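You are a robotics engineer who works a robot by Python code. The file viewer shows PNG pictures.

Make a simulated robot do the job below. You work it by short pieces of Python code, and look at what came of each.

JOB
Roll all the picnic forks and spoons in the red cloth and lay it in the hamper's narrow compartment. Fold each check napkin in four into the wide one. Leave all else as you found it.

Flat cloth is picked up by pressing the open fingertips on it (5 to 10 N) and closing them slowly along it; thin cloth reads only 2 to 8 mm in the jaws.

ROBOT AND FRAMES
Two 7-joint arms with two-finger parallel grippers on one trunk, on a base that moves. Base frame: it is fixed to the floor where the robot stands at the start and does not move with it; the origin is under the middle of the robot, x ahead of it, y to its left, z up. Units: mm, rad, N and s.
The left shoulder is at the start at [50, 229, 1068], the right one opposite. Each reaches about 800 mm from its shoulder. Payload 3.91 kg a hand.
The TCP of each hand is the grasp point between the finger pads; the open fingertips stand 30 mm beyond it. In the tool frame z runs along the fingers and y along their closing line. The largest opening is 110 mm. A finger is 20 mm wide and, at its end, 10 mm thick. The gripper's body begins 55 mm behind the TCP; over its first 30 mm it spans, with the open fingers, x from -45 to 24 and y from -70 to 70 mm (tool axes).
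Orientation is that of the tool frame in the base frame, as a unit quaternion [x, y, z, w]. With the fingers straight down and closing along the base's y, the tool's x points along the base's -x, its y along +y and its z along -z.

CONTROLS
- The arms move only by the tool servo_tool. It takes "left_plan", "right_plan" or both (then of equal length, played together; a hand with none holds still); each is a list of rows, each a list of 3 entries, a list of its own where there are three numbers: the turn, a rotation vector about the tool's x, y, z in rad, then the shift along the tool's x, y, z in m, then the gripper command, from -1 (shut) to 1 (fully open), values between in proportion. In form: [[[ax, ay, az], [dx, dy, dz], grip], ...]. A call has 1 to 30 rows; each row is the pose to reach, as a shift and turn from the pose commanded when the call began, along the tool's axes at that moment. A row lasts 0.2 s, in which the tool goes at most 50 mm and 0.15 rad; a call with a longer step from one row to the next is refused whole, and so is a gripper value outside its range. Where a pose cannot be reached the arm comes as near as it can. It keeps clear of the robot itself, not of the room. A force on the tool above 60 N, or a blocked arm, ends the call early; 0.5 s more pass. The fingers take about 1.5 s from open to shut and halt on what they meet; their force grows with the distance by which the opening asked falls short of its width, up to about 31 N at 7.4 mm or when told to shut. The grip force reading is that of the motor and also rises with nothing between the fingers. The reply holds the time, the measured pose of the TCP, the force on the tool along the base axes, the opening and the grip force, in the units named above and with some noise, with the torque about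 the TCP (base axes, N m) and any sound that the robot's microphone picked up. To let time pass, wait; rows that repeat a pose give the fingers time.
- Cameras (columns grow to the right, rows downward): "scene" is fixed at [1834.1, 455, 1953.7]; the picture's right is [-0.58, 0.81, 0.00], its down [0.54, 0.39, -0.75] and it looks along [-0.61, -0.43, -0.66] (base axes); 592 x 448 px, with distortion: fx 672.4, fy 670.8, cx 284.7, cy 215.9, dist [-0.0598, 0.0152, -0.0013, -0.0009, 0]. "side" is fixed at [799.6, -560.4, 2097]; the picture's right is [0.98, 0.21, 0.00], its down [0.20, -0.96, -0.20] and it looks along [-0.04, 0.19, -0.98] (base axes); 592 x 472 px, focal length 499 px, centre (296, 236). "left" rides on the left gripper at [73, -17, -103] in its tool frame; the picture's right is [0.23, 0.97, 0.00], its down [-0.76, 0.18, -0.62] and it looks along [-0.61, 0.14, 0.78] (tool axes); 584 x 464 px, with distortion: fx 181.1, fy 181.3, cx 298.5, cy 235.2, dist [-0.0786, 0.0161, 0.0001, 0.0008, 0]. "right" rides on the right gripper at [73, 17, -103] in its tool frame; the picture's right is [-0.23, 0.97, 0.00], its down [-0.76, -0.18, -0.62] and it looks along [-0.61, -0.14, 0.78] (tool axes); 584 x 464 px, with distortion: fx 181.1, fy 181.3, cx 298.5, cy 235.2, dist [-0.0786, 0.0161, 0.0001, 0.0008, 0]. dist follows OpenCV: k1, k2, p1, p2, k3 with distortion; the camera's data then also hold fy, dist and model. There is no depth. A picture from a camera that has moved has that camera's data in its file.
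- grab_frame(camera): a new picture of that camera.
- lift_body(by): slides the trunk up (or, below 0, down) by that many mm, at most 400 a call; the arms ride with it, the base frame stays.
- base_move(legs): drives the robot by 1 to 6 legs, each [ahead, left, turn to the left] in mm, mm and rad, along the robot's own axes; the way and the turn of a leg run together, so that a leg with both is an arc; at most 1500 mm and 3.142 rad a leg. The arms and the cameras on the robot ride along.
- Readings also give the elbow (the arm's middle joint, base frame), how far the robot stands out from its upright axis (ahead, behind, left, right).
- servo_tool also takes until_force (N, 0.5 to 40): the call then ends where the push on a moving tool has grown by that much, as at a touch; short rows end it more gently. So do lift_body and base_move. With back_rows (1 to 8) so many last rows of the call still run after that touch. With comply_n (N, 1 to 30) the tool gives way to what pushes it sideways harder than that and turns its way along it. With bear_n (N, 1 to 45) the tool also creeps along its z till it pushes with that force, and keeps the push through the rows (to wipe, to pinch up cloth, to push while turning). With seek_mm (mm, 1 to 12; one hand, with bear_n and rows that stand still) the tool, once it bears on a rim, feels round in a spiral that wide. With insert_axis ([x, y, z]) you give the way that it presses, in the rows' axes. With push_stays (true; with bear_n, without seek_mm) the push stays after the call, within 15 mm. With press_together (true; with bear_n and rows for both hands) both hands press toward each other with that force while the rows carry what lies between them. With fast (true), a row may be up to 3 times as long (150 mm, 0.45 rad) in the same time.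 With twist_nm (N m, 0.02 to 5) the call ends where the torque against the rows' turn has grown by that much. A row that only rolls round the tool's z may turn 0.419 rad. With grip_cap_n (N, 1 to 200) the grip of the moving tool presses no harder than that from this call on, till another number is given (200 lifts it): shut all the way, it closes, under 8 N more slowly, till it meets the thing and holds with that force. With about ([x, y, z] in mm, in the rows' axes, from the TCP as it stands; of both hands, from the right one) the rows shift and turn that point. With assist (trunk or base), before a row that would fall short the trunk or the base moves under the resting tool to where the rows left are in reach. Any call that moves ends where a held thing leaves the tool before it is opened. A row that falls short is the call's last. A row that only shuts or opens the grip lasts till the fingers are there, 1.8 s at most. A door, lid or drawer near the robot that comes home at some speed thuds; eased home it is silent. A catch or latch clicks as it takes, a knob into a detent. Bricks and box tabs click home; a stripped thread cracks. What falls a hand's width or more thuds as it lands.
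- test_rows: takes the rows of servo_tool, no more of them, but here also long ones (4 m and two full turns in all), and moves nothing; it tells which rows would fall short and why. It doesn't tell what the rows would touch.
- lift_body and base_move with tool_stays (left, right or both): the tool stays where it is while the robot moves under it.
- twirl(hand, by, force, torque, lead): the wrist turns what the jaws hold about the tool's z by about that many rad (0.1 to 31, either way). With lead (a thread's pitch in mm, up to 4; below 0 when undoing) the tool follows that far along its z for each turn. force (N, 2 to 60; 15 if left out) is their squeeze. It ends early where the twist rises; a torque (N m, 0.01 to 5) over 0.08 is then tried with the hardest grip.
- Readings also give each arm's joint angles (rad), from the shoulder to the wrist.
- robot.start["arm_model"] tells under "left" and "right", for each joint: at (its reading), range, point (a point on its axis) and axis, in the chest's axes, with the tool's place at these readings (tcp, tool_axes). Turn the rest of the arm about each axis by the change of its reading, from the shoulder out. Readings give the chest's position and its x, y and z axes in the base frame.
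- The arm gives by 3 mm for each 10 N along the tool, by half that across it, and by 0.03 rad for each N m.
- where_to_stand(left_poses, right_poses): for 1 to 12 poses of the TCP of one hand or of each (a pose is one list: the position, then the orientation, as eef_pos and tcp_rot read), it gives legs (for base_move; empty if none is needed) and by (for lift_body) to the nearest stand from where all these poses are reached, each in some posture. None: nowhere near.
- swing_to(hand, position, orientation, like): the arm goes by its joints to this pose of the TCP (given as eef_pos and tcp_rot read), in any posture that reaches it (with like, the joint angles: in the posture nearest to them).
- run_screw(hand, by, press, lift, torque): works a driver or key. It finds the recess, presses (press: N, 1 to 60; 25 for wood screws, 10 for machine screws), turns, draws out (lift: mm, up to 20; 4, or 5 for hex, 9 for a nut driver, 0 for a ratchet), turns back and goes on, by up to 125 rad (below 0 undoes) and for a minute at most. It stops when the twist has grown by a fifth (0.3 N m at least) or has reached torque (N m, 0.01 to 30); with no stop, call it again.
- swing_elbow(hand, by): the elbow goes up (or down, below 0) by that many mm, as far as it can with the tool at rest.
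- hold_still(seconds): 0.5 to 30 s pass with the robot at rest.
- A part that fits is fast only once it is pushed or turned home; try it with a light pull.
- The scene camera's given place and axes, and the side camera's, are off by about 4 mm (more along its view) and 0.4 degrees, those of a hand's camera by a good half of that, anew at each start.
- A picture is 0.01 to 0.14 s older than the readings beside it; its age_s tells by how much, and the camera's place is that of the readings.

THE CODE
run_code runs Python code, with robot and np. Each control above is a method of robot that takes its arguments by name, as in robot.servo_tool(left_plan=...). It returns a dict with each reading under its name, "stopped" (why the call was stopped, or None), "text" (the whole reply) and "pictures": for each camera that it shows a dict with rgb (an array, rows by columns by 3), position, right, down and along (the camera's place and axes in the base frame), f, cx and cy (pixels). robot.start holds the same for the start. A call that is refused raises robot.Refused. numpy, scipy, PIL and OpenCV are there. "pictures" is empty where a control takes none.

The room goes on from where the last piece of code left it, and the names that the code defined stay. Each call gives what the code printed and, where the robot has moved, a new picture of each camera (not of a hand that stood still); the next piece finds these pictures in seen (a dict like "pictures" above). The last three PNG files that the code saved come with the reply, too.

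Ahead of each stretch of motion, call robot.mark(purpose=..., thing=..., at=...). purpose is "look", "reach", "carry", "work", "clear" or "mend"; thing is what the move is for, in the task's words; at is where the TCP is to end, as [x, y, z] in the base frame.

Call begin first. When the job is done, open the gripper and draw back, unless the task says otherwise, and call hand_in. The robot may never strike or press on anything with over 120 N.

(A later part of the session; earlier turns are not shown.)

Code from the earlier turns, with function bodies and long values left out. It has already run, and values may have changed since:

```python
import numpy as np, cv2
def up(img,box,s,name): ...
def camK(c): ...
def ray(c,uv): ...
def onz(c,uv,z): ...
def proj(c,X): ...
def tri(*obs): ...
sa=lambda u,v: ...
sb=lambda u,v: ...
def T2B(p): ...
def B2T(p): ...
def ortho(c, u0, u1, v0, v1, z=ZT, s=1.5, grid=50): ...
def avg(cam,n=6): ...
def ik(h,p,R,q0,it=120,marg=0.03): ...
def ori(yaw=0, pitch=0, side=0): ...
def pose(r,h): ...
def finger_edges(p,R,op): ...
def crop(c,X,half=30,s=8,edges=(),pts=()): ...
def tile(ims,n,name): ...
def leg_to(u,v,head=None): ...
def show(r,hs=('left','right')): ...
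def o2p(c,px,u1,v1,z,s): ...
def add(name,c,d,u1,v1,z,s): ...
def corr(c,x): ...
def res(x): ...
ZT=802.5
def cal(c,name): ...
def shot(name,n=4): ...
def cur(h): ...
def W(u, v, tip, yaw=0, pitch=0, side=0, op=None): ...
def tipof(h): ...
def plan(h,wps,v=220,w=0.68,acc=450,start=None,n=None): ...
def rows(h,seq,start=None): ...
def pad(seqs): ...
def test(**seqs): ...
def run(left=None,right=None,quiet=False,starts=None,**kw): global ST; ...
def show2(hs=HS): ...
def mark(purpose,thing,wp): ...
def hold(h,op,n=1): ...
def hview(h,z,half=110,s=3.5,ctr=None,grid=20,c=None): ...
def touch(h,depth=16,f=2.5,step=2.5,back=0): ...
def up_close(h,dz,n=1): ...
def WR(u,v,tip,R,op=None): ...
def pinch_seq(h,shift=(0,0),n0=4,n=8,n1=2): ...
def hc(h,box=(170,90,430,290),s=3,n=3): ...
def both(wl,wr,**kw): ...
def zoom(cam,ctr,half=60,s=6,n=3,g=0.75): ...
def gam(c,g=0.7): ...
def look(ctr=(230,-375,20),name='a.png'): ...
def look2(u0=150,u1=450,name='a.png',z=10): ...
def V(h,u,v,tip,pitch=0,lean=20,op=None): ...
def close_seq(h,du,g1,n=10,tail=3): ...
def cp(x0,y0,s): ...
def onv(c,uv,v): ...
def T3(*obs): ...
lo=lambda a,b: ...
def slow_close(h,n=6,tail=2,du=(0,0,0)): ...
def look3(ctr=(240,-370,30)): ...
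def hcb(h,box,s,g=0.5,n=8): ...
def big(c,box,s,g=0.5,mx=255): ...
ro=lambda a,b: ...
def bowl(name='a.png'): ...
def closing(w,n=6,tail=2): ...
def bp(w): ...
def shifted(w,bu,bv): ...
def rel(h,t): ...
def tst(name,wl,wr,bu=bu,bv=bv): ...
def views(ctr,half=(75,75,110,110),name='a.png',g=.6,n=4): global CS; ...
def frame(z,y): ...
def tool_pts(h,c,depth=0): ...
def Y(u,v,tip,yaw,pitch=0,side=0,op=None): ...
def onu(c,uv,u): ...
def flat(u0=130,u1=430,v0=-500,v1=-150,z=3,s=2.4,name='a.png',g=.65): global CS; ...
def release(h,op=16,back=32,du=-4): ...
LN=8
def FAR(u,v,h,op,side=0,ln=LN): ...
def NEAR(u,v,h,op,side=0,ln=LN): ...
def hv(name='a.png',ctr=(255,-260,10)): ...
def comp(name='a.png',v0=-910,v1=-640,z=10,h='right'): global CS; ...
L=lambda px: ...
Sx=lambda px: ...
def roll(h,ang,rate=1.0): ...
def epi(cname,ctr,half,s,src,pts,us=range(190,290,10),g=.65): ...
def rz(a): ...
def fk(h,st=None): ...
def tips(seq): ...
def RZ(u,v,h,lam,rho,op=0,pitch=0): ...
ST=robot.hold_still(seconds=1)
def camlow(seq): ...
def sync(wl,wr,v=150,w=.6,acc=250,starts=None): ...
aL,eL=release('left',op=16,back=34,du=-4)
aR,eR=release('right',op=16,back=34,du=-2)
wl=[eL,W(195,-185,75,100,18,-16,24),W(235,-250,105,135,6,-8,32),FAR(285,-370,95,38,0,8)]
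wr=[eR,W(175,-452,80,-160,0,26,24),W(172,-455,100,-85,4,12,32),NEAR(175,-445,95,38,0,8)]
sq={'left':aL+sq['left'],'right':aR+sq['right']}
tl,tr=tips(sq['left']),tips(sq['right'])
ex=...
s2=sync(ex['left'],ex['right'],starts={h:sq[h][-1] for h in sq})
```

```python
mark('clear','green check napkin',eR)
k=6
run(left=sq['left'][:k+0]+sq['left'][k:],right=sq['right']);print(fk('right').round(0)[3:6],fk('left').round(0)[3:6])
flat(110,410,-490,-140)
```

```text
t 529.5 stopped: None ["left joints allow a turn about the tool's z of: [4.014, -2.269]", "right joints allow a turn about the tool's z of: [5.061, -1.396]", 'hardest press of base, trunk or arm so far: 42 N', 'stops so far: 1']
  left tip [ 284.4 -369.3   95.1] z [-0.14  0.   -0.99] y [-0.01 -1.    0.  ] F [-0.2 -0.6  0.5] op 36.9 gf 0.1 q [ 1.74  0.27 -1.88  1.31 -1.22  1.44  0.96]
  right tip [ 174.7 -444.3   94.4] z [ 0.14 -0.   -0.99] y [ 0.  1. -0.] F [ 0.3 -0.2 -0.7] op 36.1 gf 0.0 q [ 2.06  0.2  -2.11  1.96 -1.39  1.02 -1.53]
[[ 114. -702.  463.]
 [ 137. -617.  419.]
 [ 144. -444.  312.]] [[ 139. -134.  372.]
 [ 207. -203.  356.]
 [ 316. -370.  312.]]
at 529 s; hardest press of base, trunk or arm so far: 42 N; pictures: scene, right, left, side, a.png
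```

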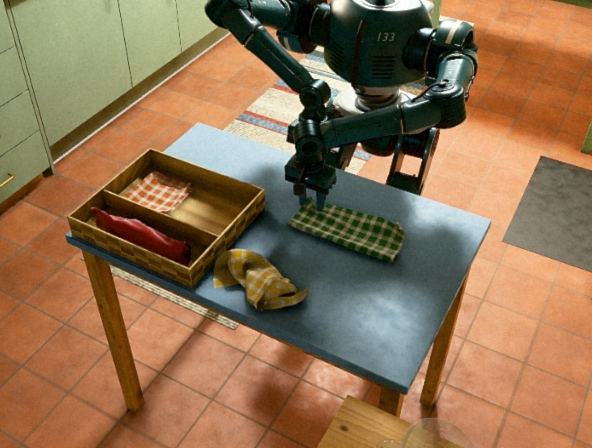

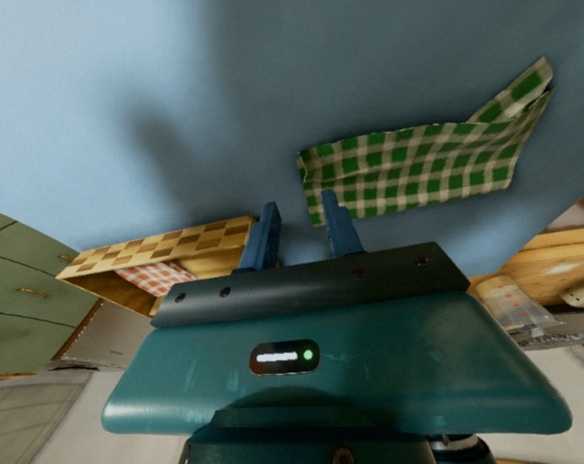

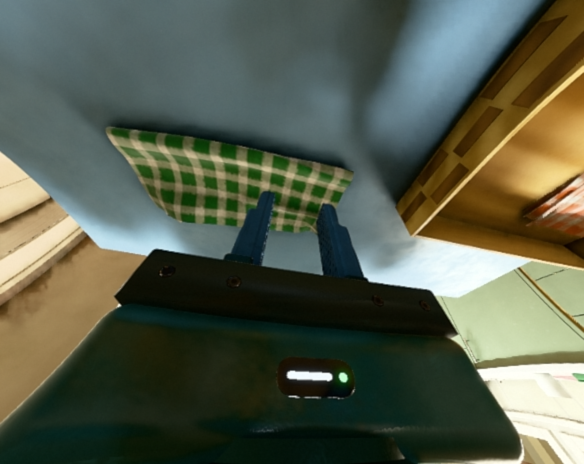

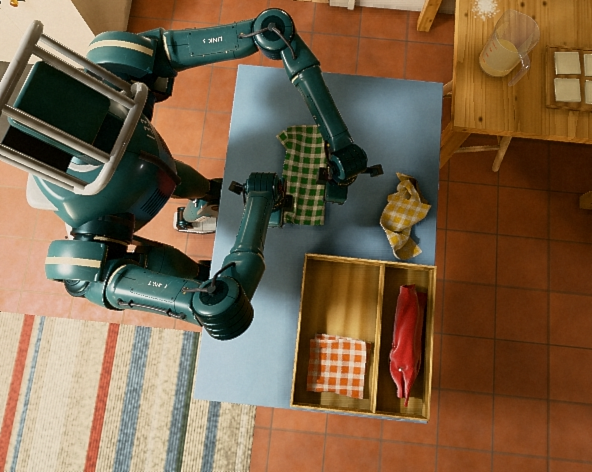

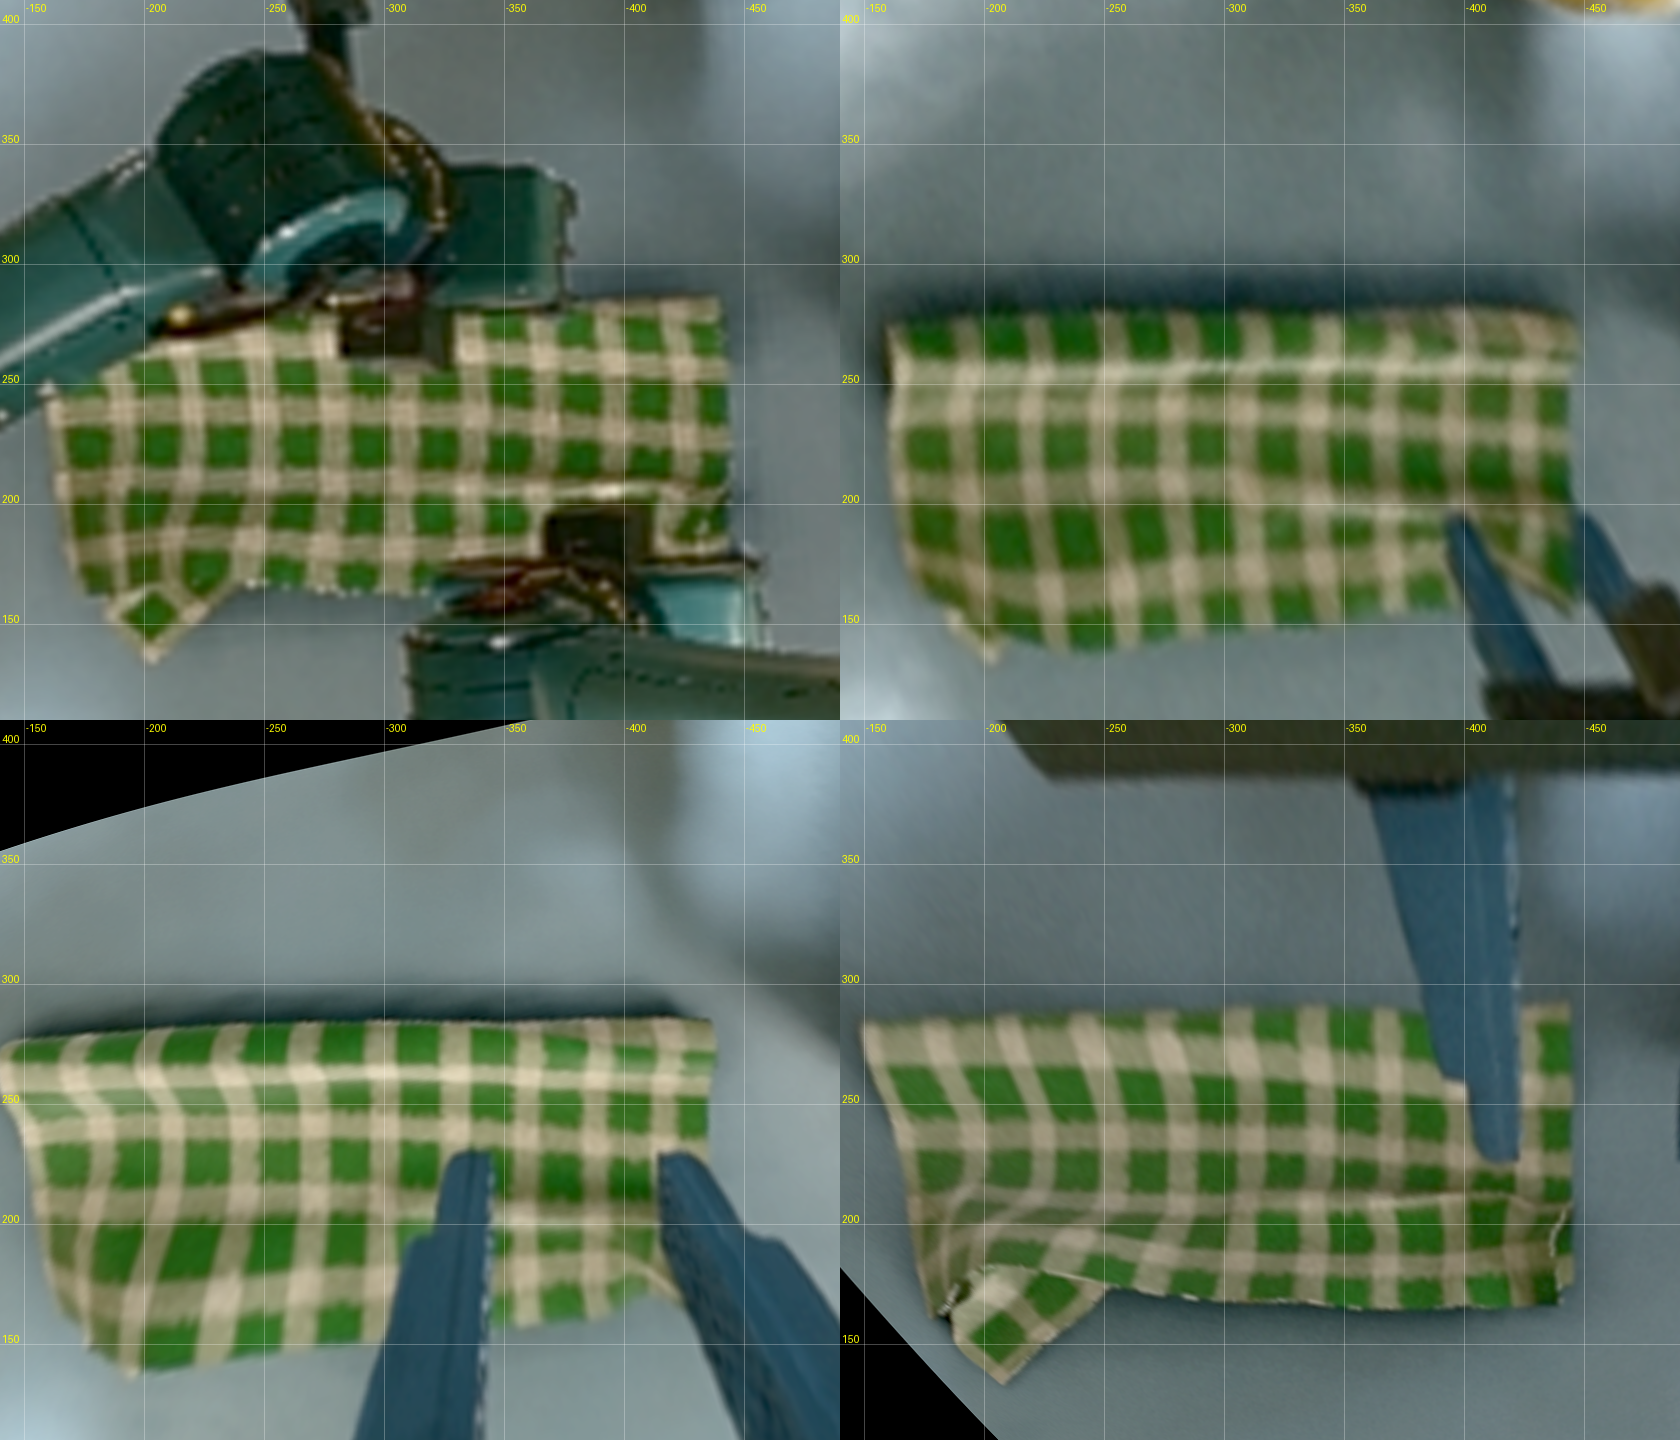

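```python
CS={k:shot(k,5) for k in('side','scene','left','right')}
X=T2B([195,-430,ZT+5])
tile([crop(gam(CS['right'],.55),X,37,10),crop(gam(CS['side'],.7),X,18,20),crop(gam(CS['scene'],.6),X,18,20),crop(gam(CS['left'],.6),X,37,10)],2,'a.png')
```

```text
at 529 s; hardest press of base, trunk or arm so far: 42 N; pictures: a.png
```

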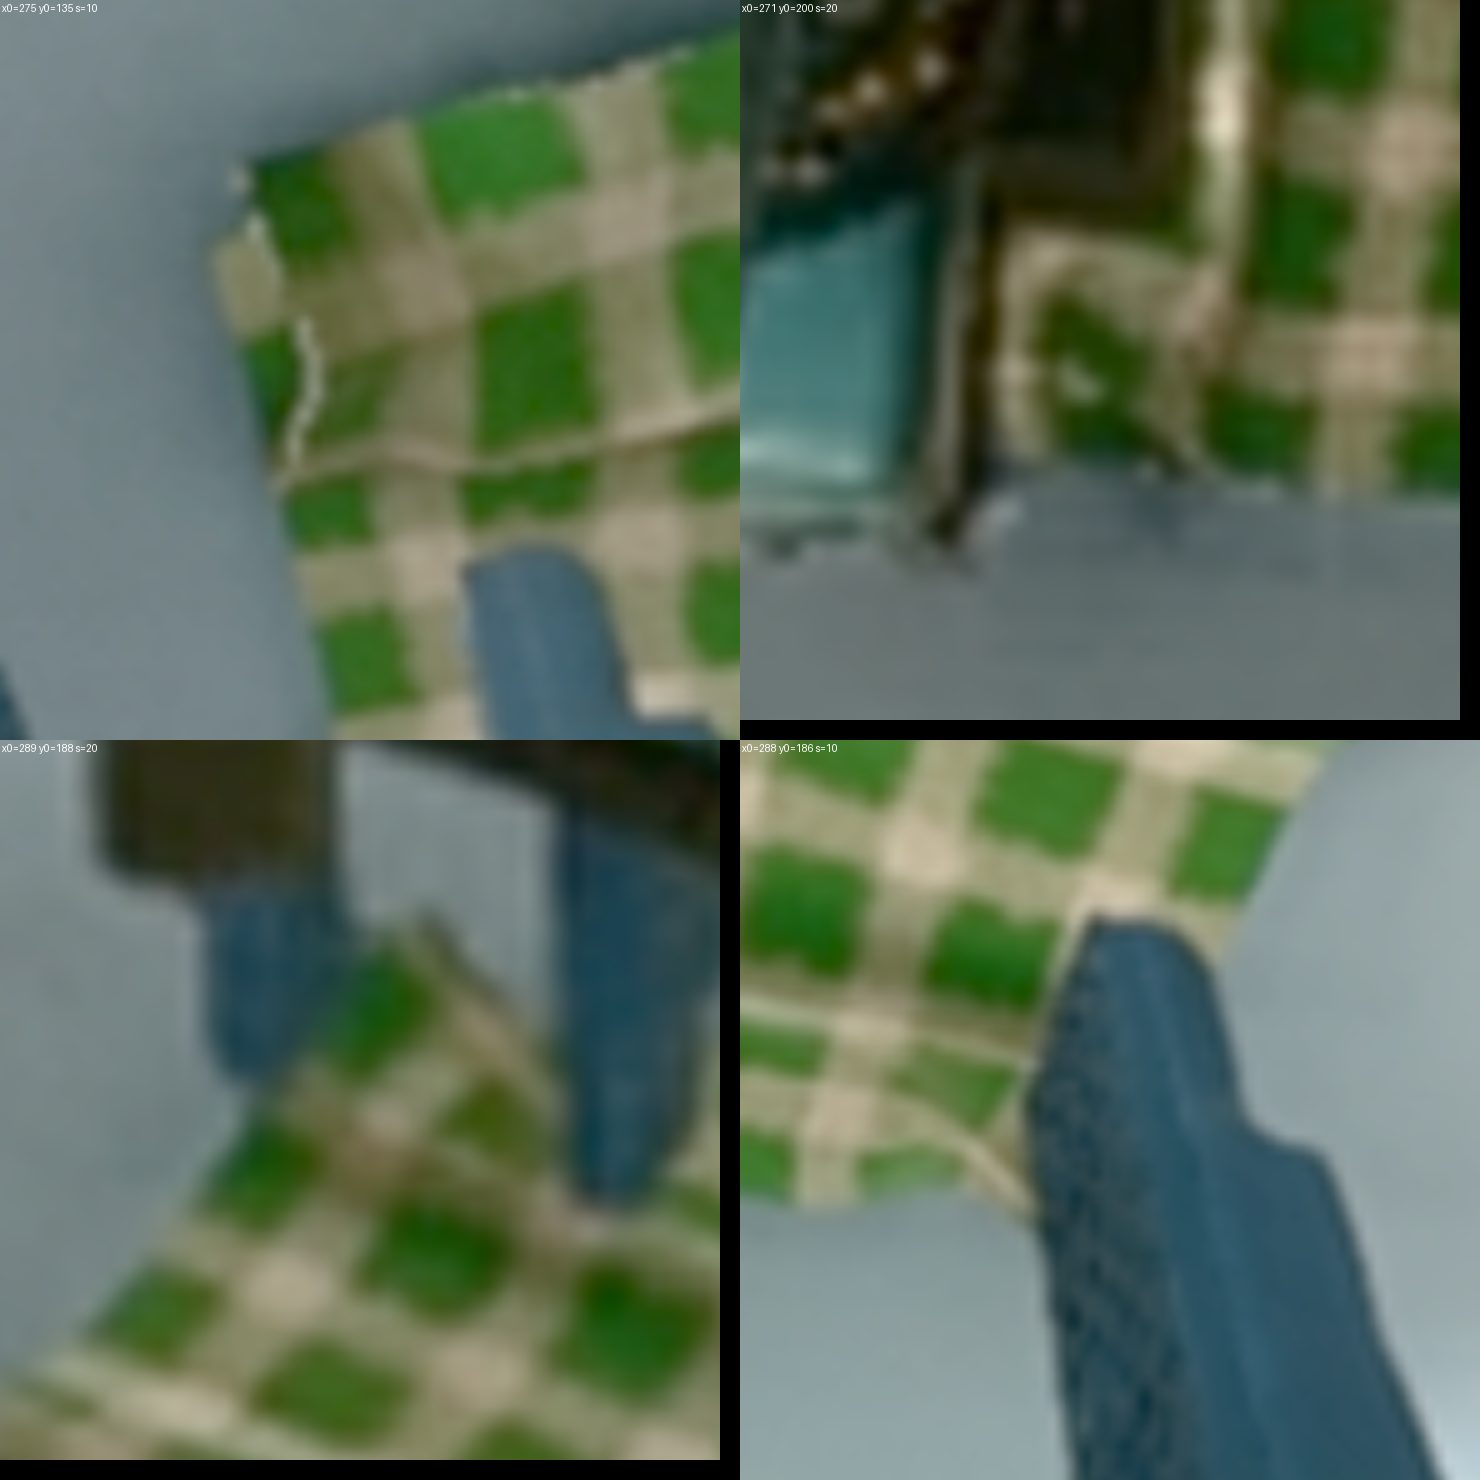

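```python
wl=[FAR(282,-402,40,38,1.8,6),FAR(280,-404,14,38,1.8,6),FAR(280,-404,4.5,38,1.8,6)]
wr=[NEAR(186,-428,40,38,1.8,6),NEAR(188,-423,14,38,1.8,6),NEAR(188,-417,6.5,38,1.8,6)]
sq=sync(wl,wr,v=90,w=.5,acc=130)
test(**sq)
mark('reach','green check napkin',wr[-1])
run(**sq)
def hv2(name='a.png'):
    global CS
    CS={k:shot(k,3) for k in('left','right')}
    tile([crop(gam(CS[k],.55),T2B(tipof(k)+[0,0,ZT]),95,5) for k in('left','right')],2,name)
hv2()
```

```text
8 rows: every row is in reach
t 531.5 stopped: None ["left joints allow a turn about the tool's z of: [4.014, -2.094]", "right joints allow a turn about the tool's z of: [4.712, -1.396]", 'hardest press of base, trunk or arm so far: 42 N', 'stops so far: 1']
  left tip [ 280.1 -404.3    4.2] z [-0.1   0.03 -0.99] y [ 0.   -1.   -0.03] F [ 0.  -0.6  0.4] op 36.9 gf 0.0 q [ 1.6   0.13 -1.98  1.24 -1.32  1.27  1.04]
  right tip [ 188.4 -417.6    6.8] z [ 0.11  0.03 -0.99] y [0.   1.   0.03] F [ 0.2 -0.4 -0.7] op 36.1 gf 0.1 q [ 1.85  0.08 -2.21  1.78 -1.52  0.9  -1.5 ]
at 531 s; hardest press of base, trunk or arm so far: 42 N; pictures: scene, right, left, side, a.png
```

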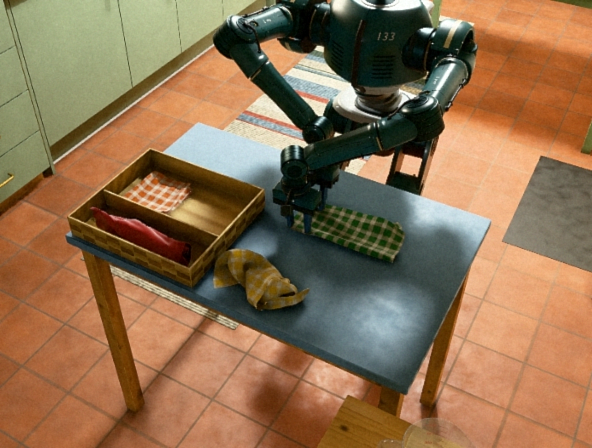

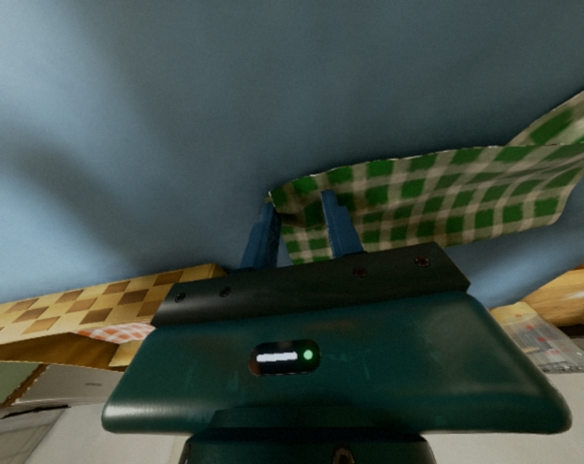

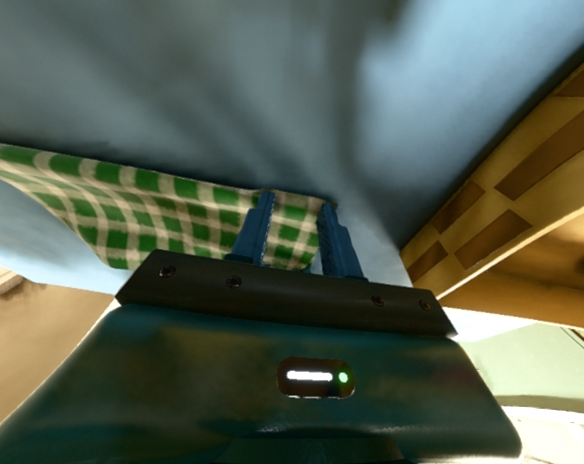

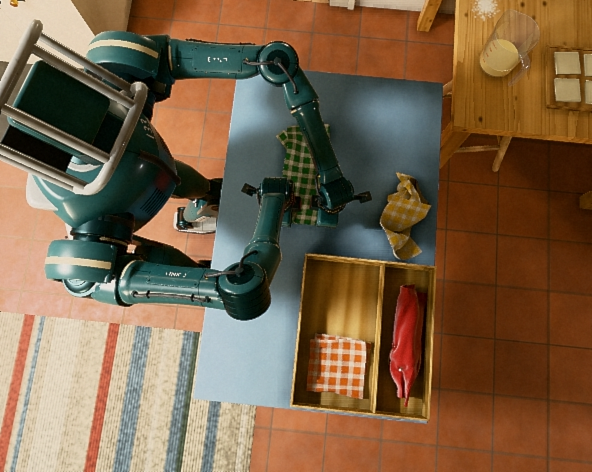

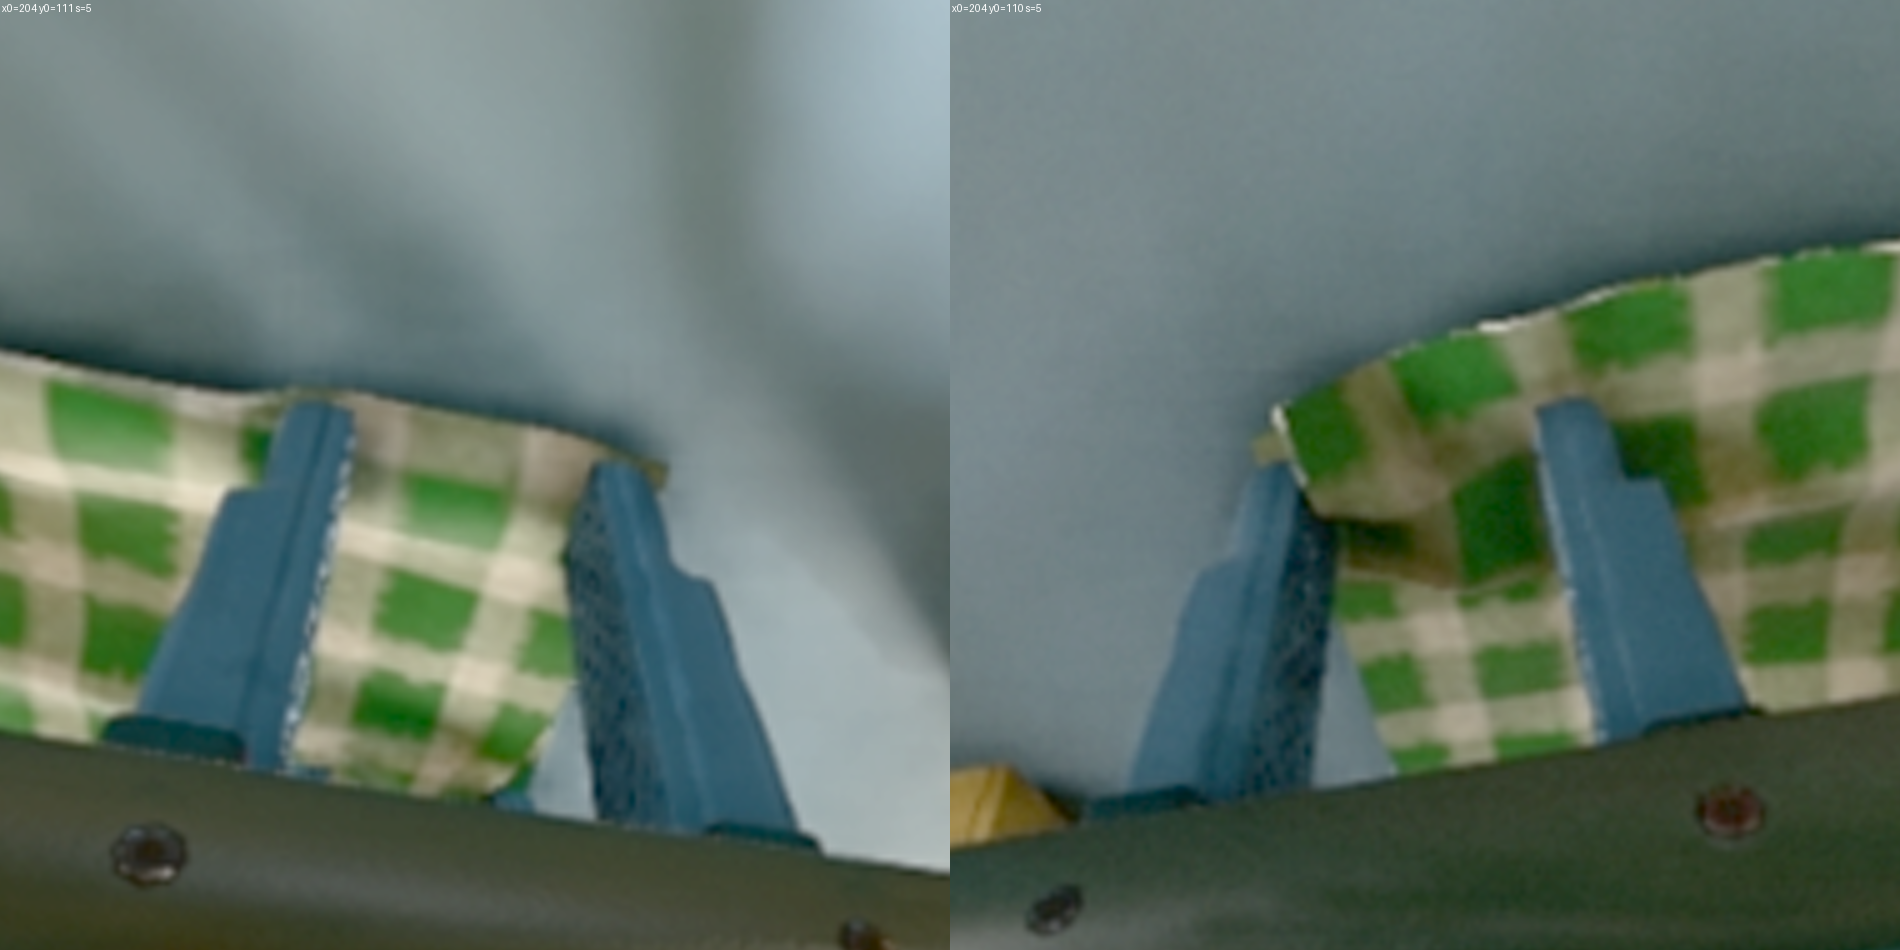

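```python
sl=pinch_seq('left',(0,15),n0=4);sr=pinch_seq('right',(0,15),n0=4)
mark('reach','green check napkin',sr[-1])
run(left=sl,right=sr,bear_n=7)
hv2()
```

```text
t 534.4 stopped: None ["left joints allow a turn about the tool's z of: [4.014, -2.094]", "right joints allow a turn about the tool's z of: [4.712, -1.396]", 'hardest press of base, trunk or arm so far: 42 N', 'stops so far: 1']
  left tip [ 279.7 -390.5   -0.5] z [-0.1   0.03 -0.99] y [ 0.01 -1.   -0.03] F [ 0.2 -2.   6.3] op 0.0 gf 24.3 q [ 1.6   0.17 -1.99  1.26 -1.34  1.26  1.03]
  right tip [ 189.9 -402.3    2.6] z [ 0.11  0.03 -0.99] y [-0.    1.    0.03] F [ 0.5 -2.3  6.7] op 5.2 gf 8.1 q [ 1.83  0.04 -2.2   1.74 -1.52  0.91 -1.5 ]
at 534 s; hardest press of base, trunk or arm so far: 42 N; pictures: scene, right, left, side, a.png
```

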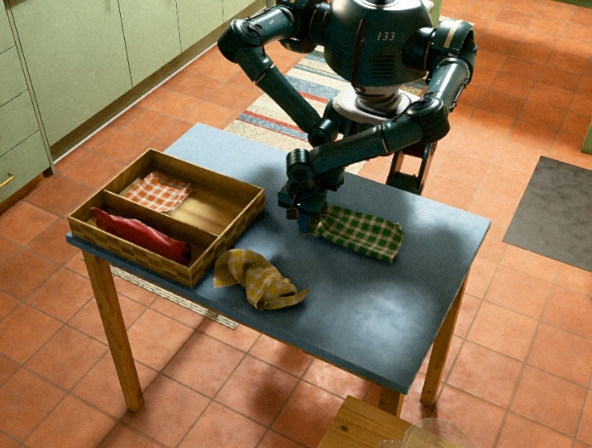

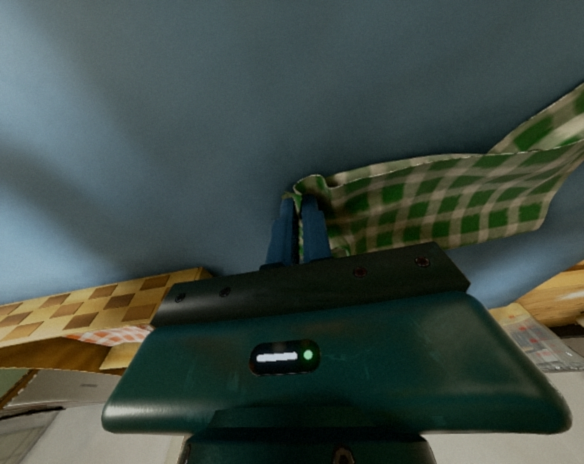

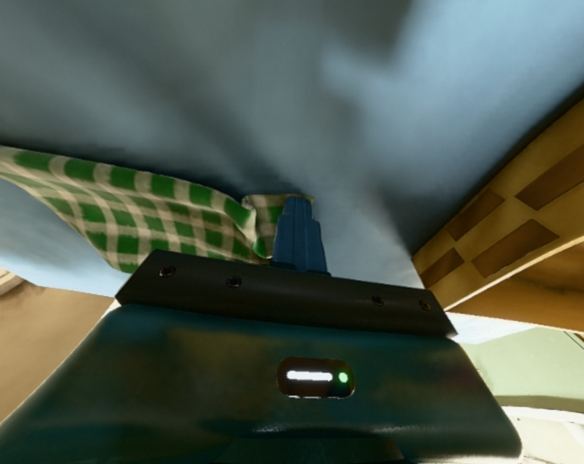

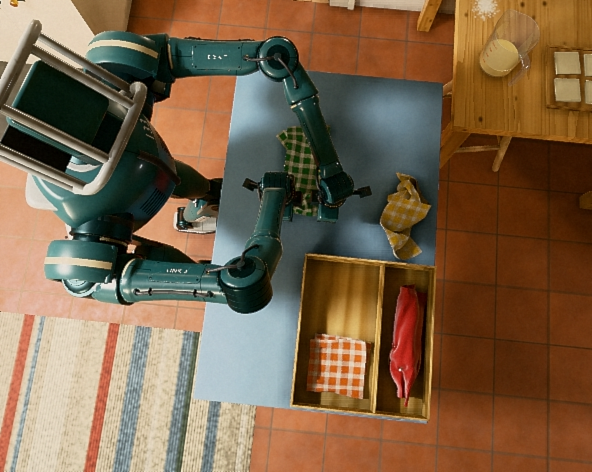

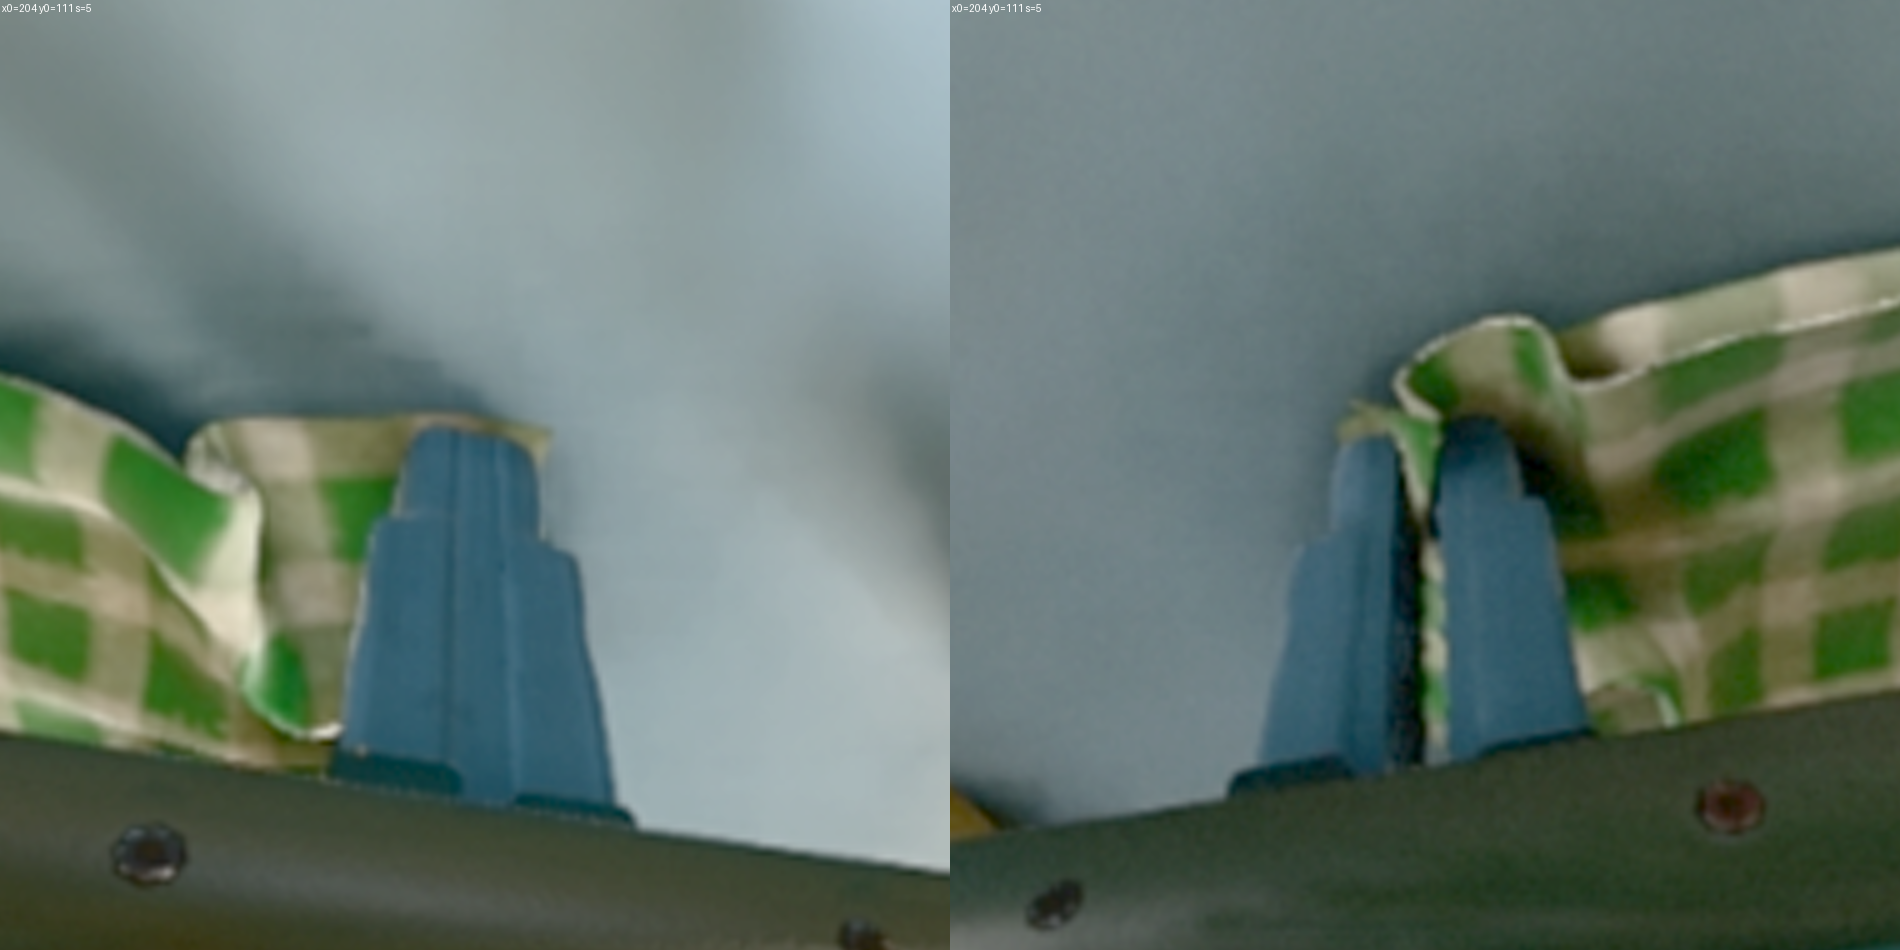

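```python
p,R=cur('left');tp=tipof('left')
sl=[FAR(280,tp[1]-14*(i+1)/5,tp[2],38*(i+1)/5,1.8,6) for i in range(5)]+[FAR(280,tp[1]-14,tp[2],38,-0.4,6)]*2
mark('mend','green check napkin',sl[-1])
run(left=sl,bear_n=5)
hv2()
```

```text
t 536.0 stopped: None ["left joints allow a turn about the tool's z of: [4.014, -2.269]", 'hardest press of base, trunk or arm so far: 42 N', 'stops so far: 1']
  left tip [ 279.9 -402.8   -0.7] z [-0.1  -0.   -0.99] y [-0.01 -1.    0.  ] F [-0.8 -0.5  4.8] op 37.7 gf 0.0 q [ 1.58  0.16 -1.97  1.24 -1.33  1.25  1.01]
at 536 s; hardest press of base, trunk or arm so far: 42 N; pictures: scene, left, side, a.png
```

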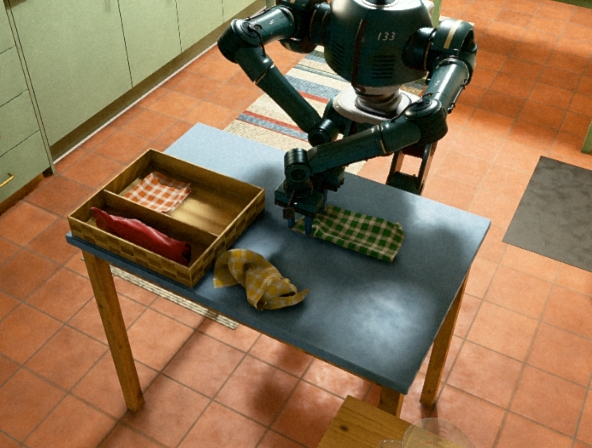

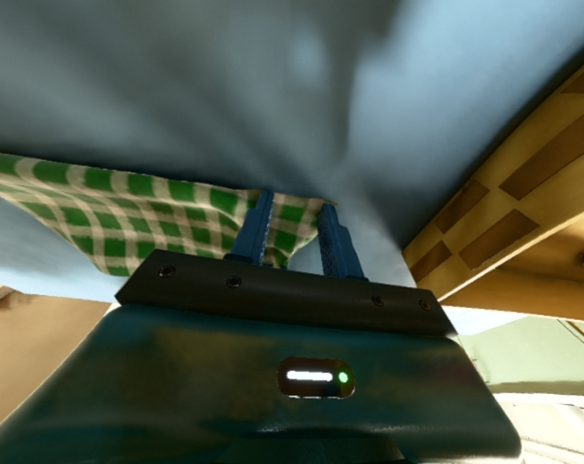

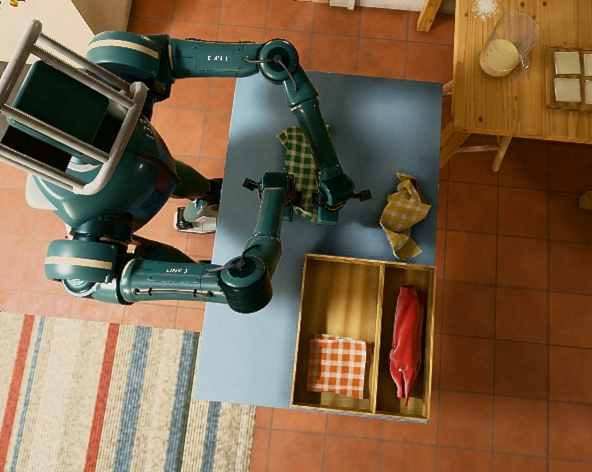

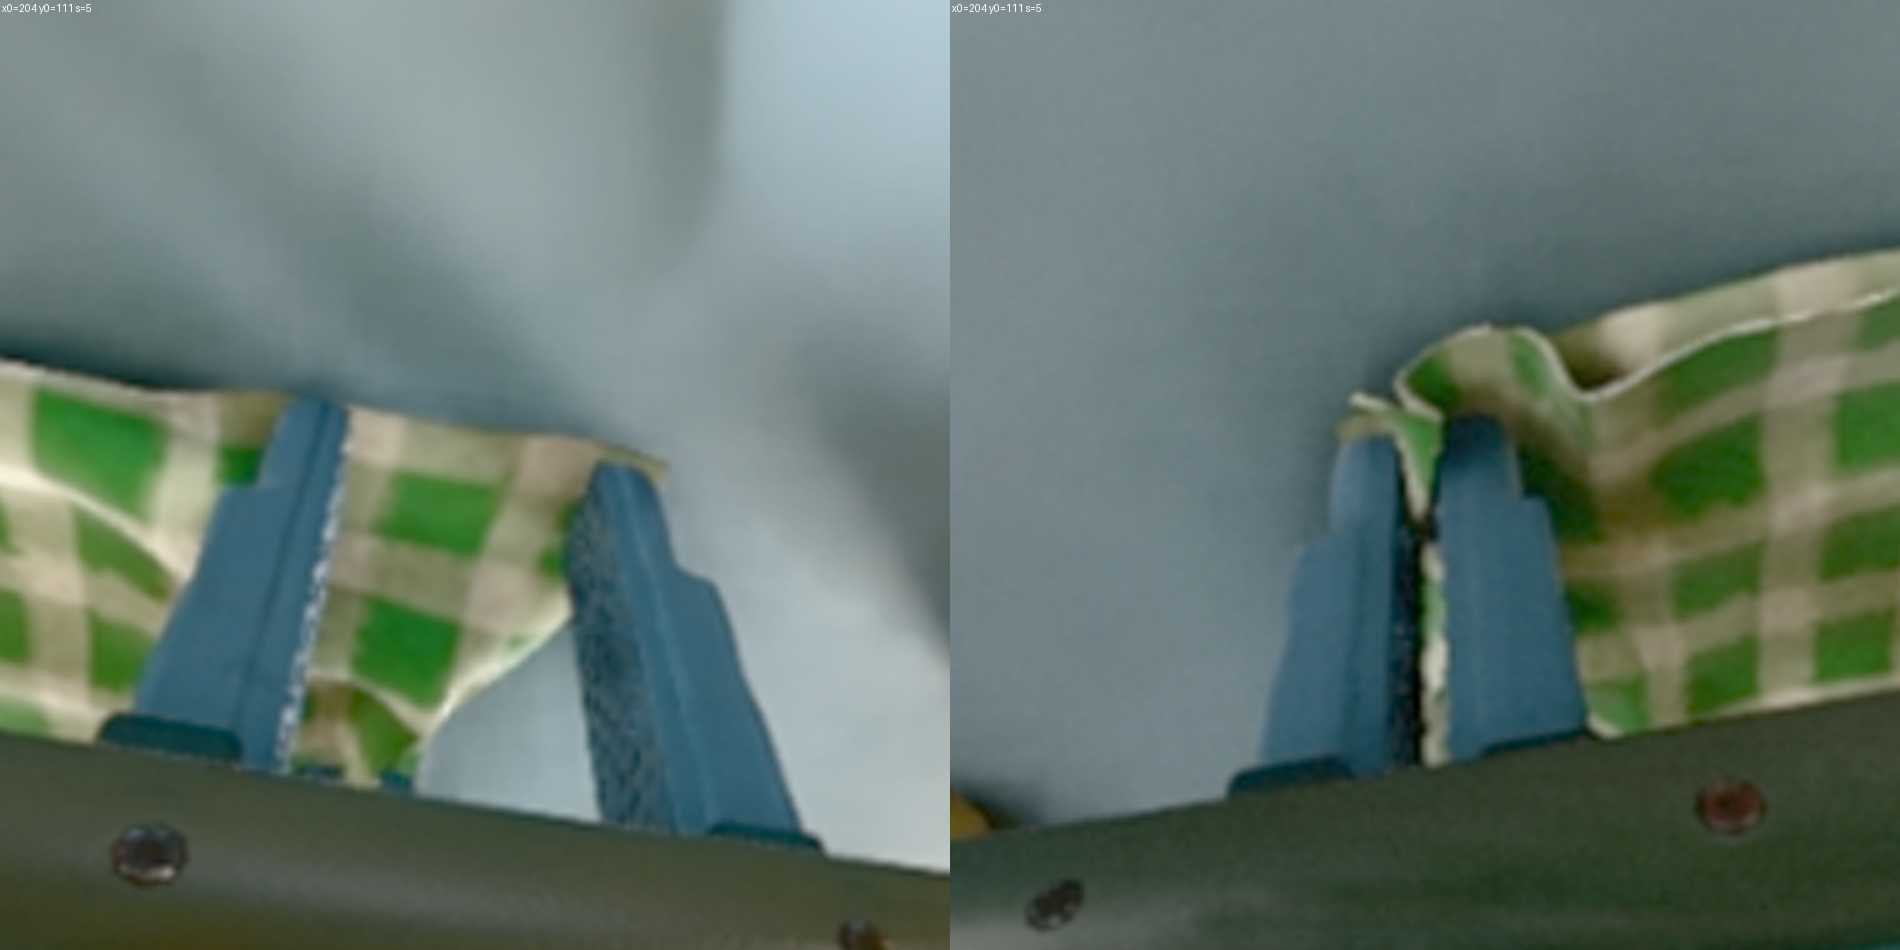

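```python
print(ST['left_torque'],ST['left_force'])
sl=pinch_seq('left',(0,13),n0=3)
mark('reach','green check napkin',sl[-1])
run(left=sl,bear_n=9)
hv2()
```

```text
[0.17, 0.02, 0.0] [-0.7, -0.6, 4.8]
t 538.8 stopped: None ["left joints allow a turn about the tool's z of: [4.014, -2.269]", 'hardest press of base, trunk or arm so far: 42 N', 'stops so far: 1']
  left tip [ 280.  -391.8   -0.9] z [-0.1  -0.01 -0.99] y [-0.   -1.    0.01] F [ 0.1 -2.7  9.5] op 3.6 gf 6.1 q [ 1.59  0.2  -1.97  1.28 -1.34  1.23  1.01]
at 539 s; hardest press of base, trunk or arm so far: 42 N; pictures: scene, left, side, a.png
```

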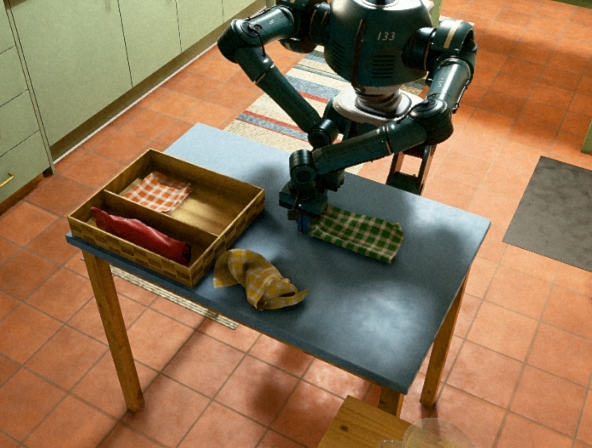

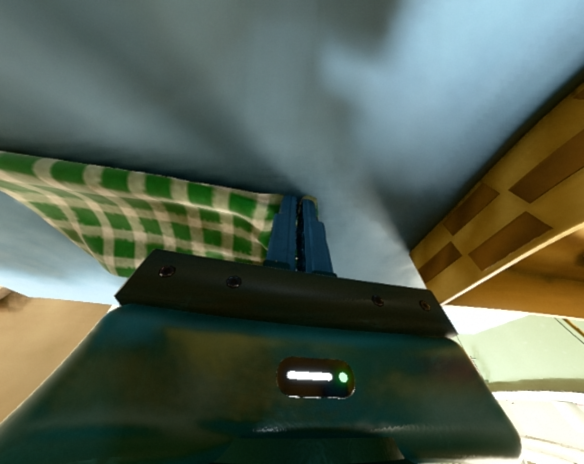

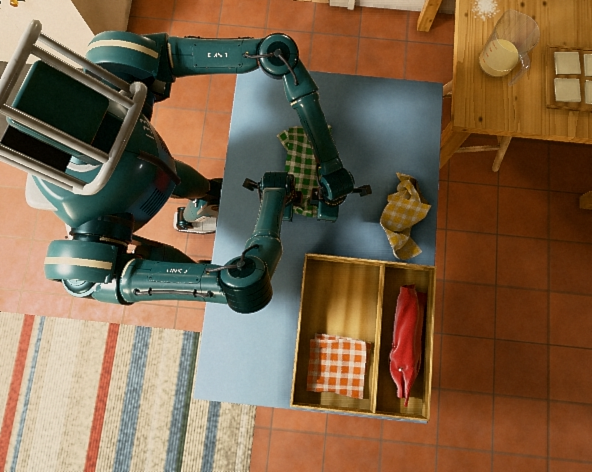

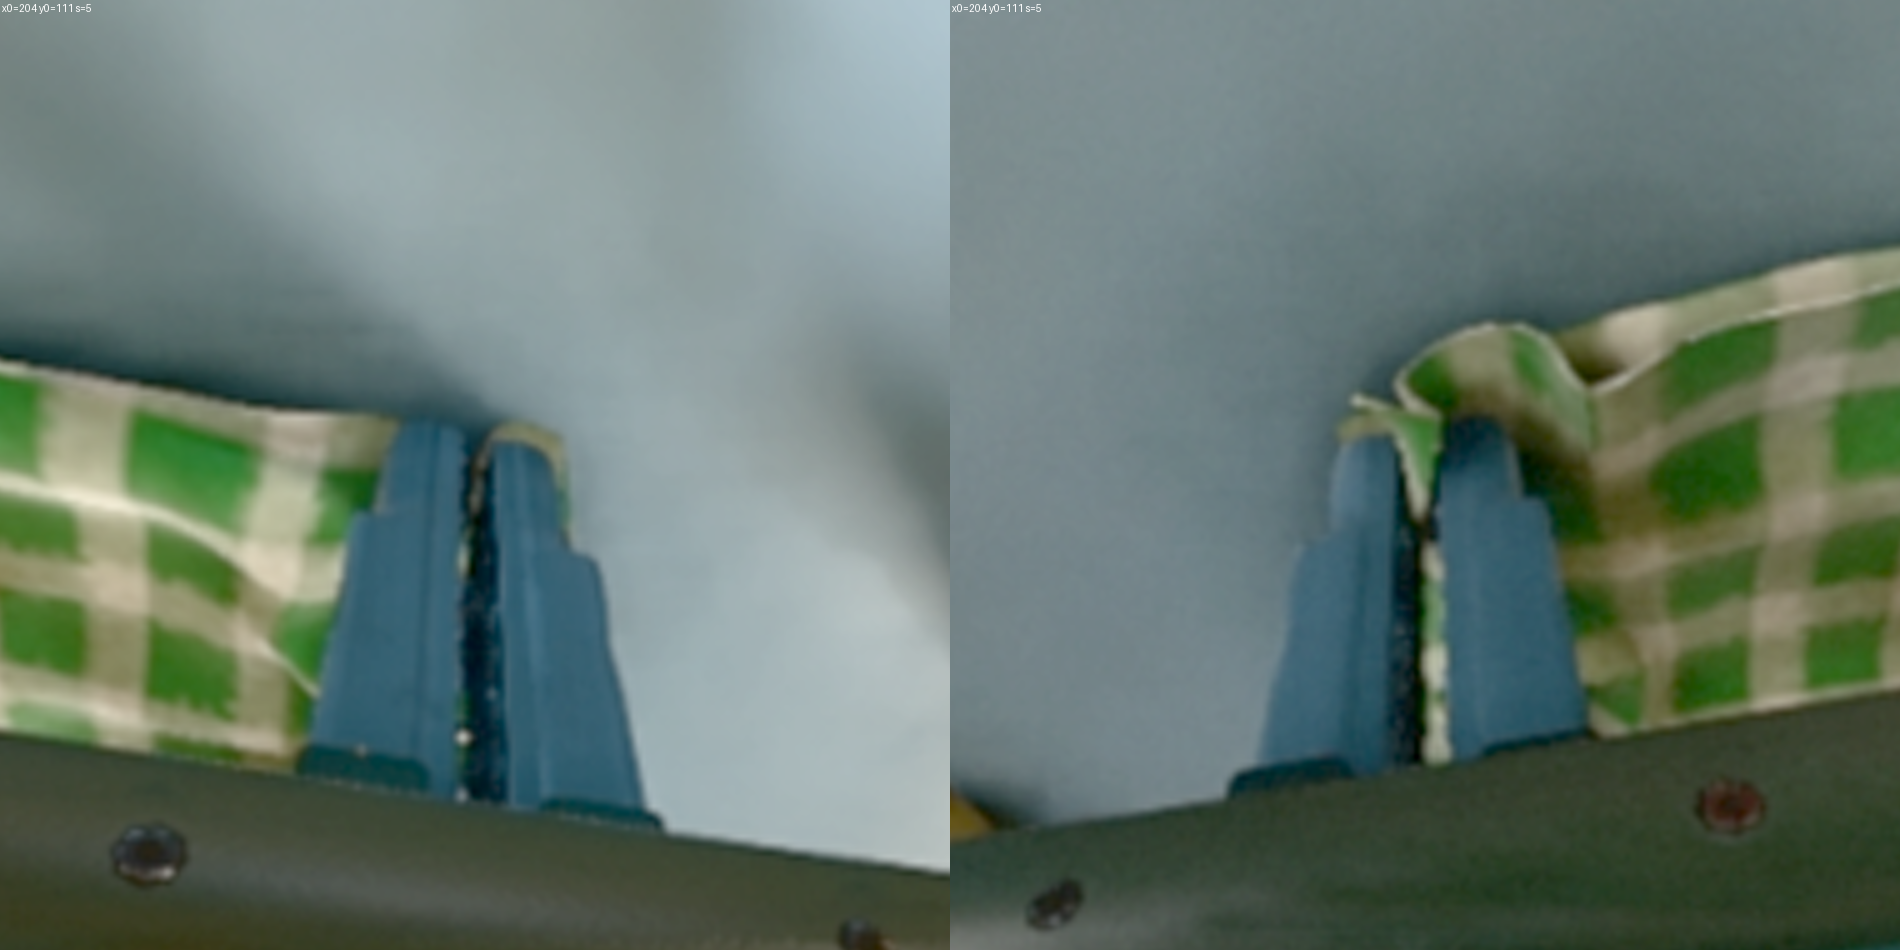

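```python
arc=[(-396,30,0),(-370,64,.15),(-318,86,.45),(-263,66,.8),(-222,17,1)]
for sd in (6,10):
    wl=[FAR(280-8*f,v+10,h-3,0,0,6) for v,h,f in arc]
    wr=[NEAR(190-8*f,v,h,0,1.8+(sd-1.8)*f,6) for v,h,f in arc]
    sq=sync(wl,wr,v=110,w=.5,acc=180);test(**sq)
```

```text
14 rows: every row is in reach
14 rows: every row is in reach
at 539 s; hardest press of base, trunk or arm so far: 42 N; pictures: scene, side
```

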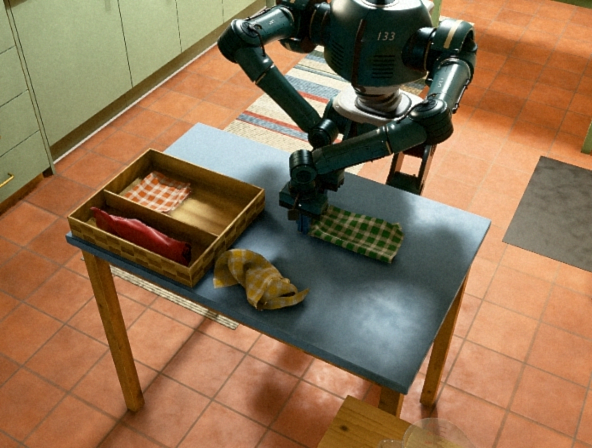

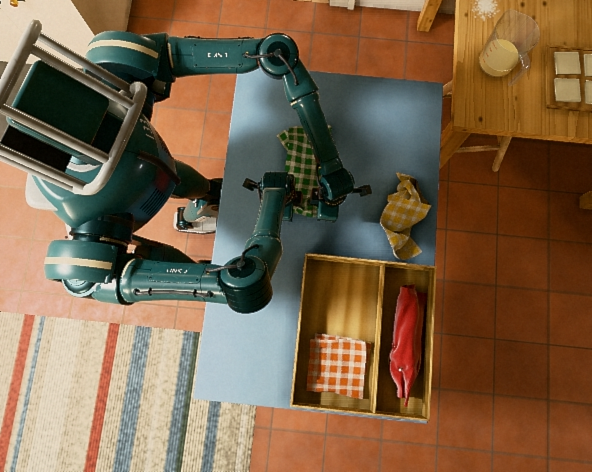

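```python
arc1=[(-397,30,0),(-374,64,.15),(-322,86,.45)]
wl=[FAR(280-8*f,v+10,h-3,0,0,6) for v,h,f in arc1]
wr=[NEAR(190-8*f,v,h,0,1.8+(7-1.8)*f,6) for v,h,f in arc1]
sq=sync(wl,wr,v=110,w=.5,acc=180)
mark('work','green check napkin',NEAR(182,-222,17,0,7,6))
run(**sq,grip_cap_n=22)
flat(110,410,-490,-140)
```

```text
t 540.9 stopped: None ["left joints allow a turn about the tool's z of: [3.84, -2.094]", "right joints allow a turn about the tool's z of: [3.491, -1.396]", 'hardest press of base, trunk or arm so far: 42 N', 'stops so far: 1']
  left tip [ 276.9 -311.1   78.6] z [-0.11  0.01 -0.99] y [-0.   -1.   -0.01] F [-0.2 -0.7  0.2] op 2.6 gf 20.1 q [ 1.75  0.44 -1.94  1.48 -1.29  1.37  0.96]
  right tip [ 186.4 -321.9   82.8] z [ 0.1   0.07 -0.99] y [0.   1.   0.07] F [-0.1 -0.6 -0.5] op 3.9 gf 19.6 q [ 1.9  -0.09 -1.99  1.58 -1.32  1.07 -1.57]
at 541 s; hardest press of base, trunk or arm so far: 42 N; pictures: scene, right, left, side, a.png
```

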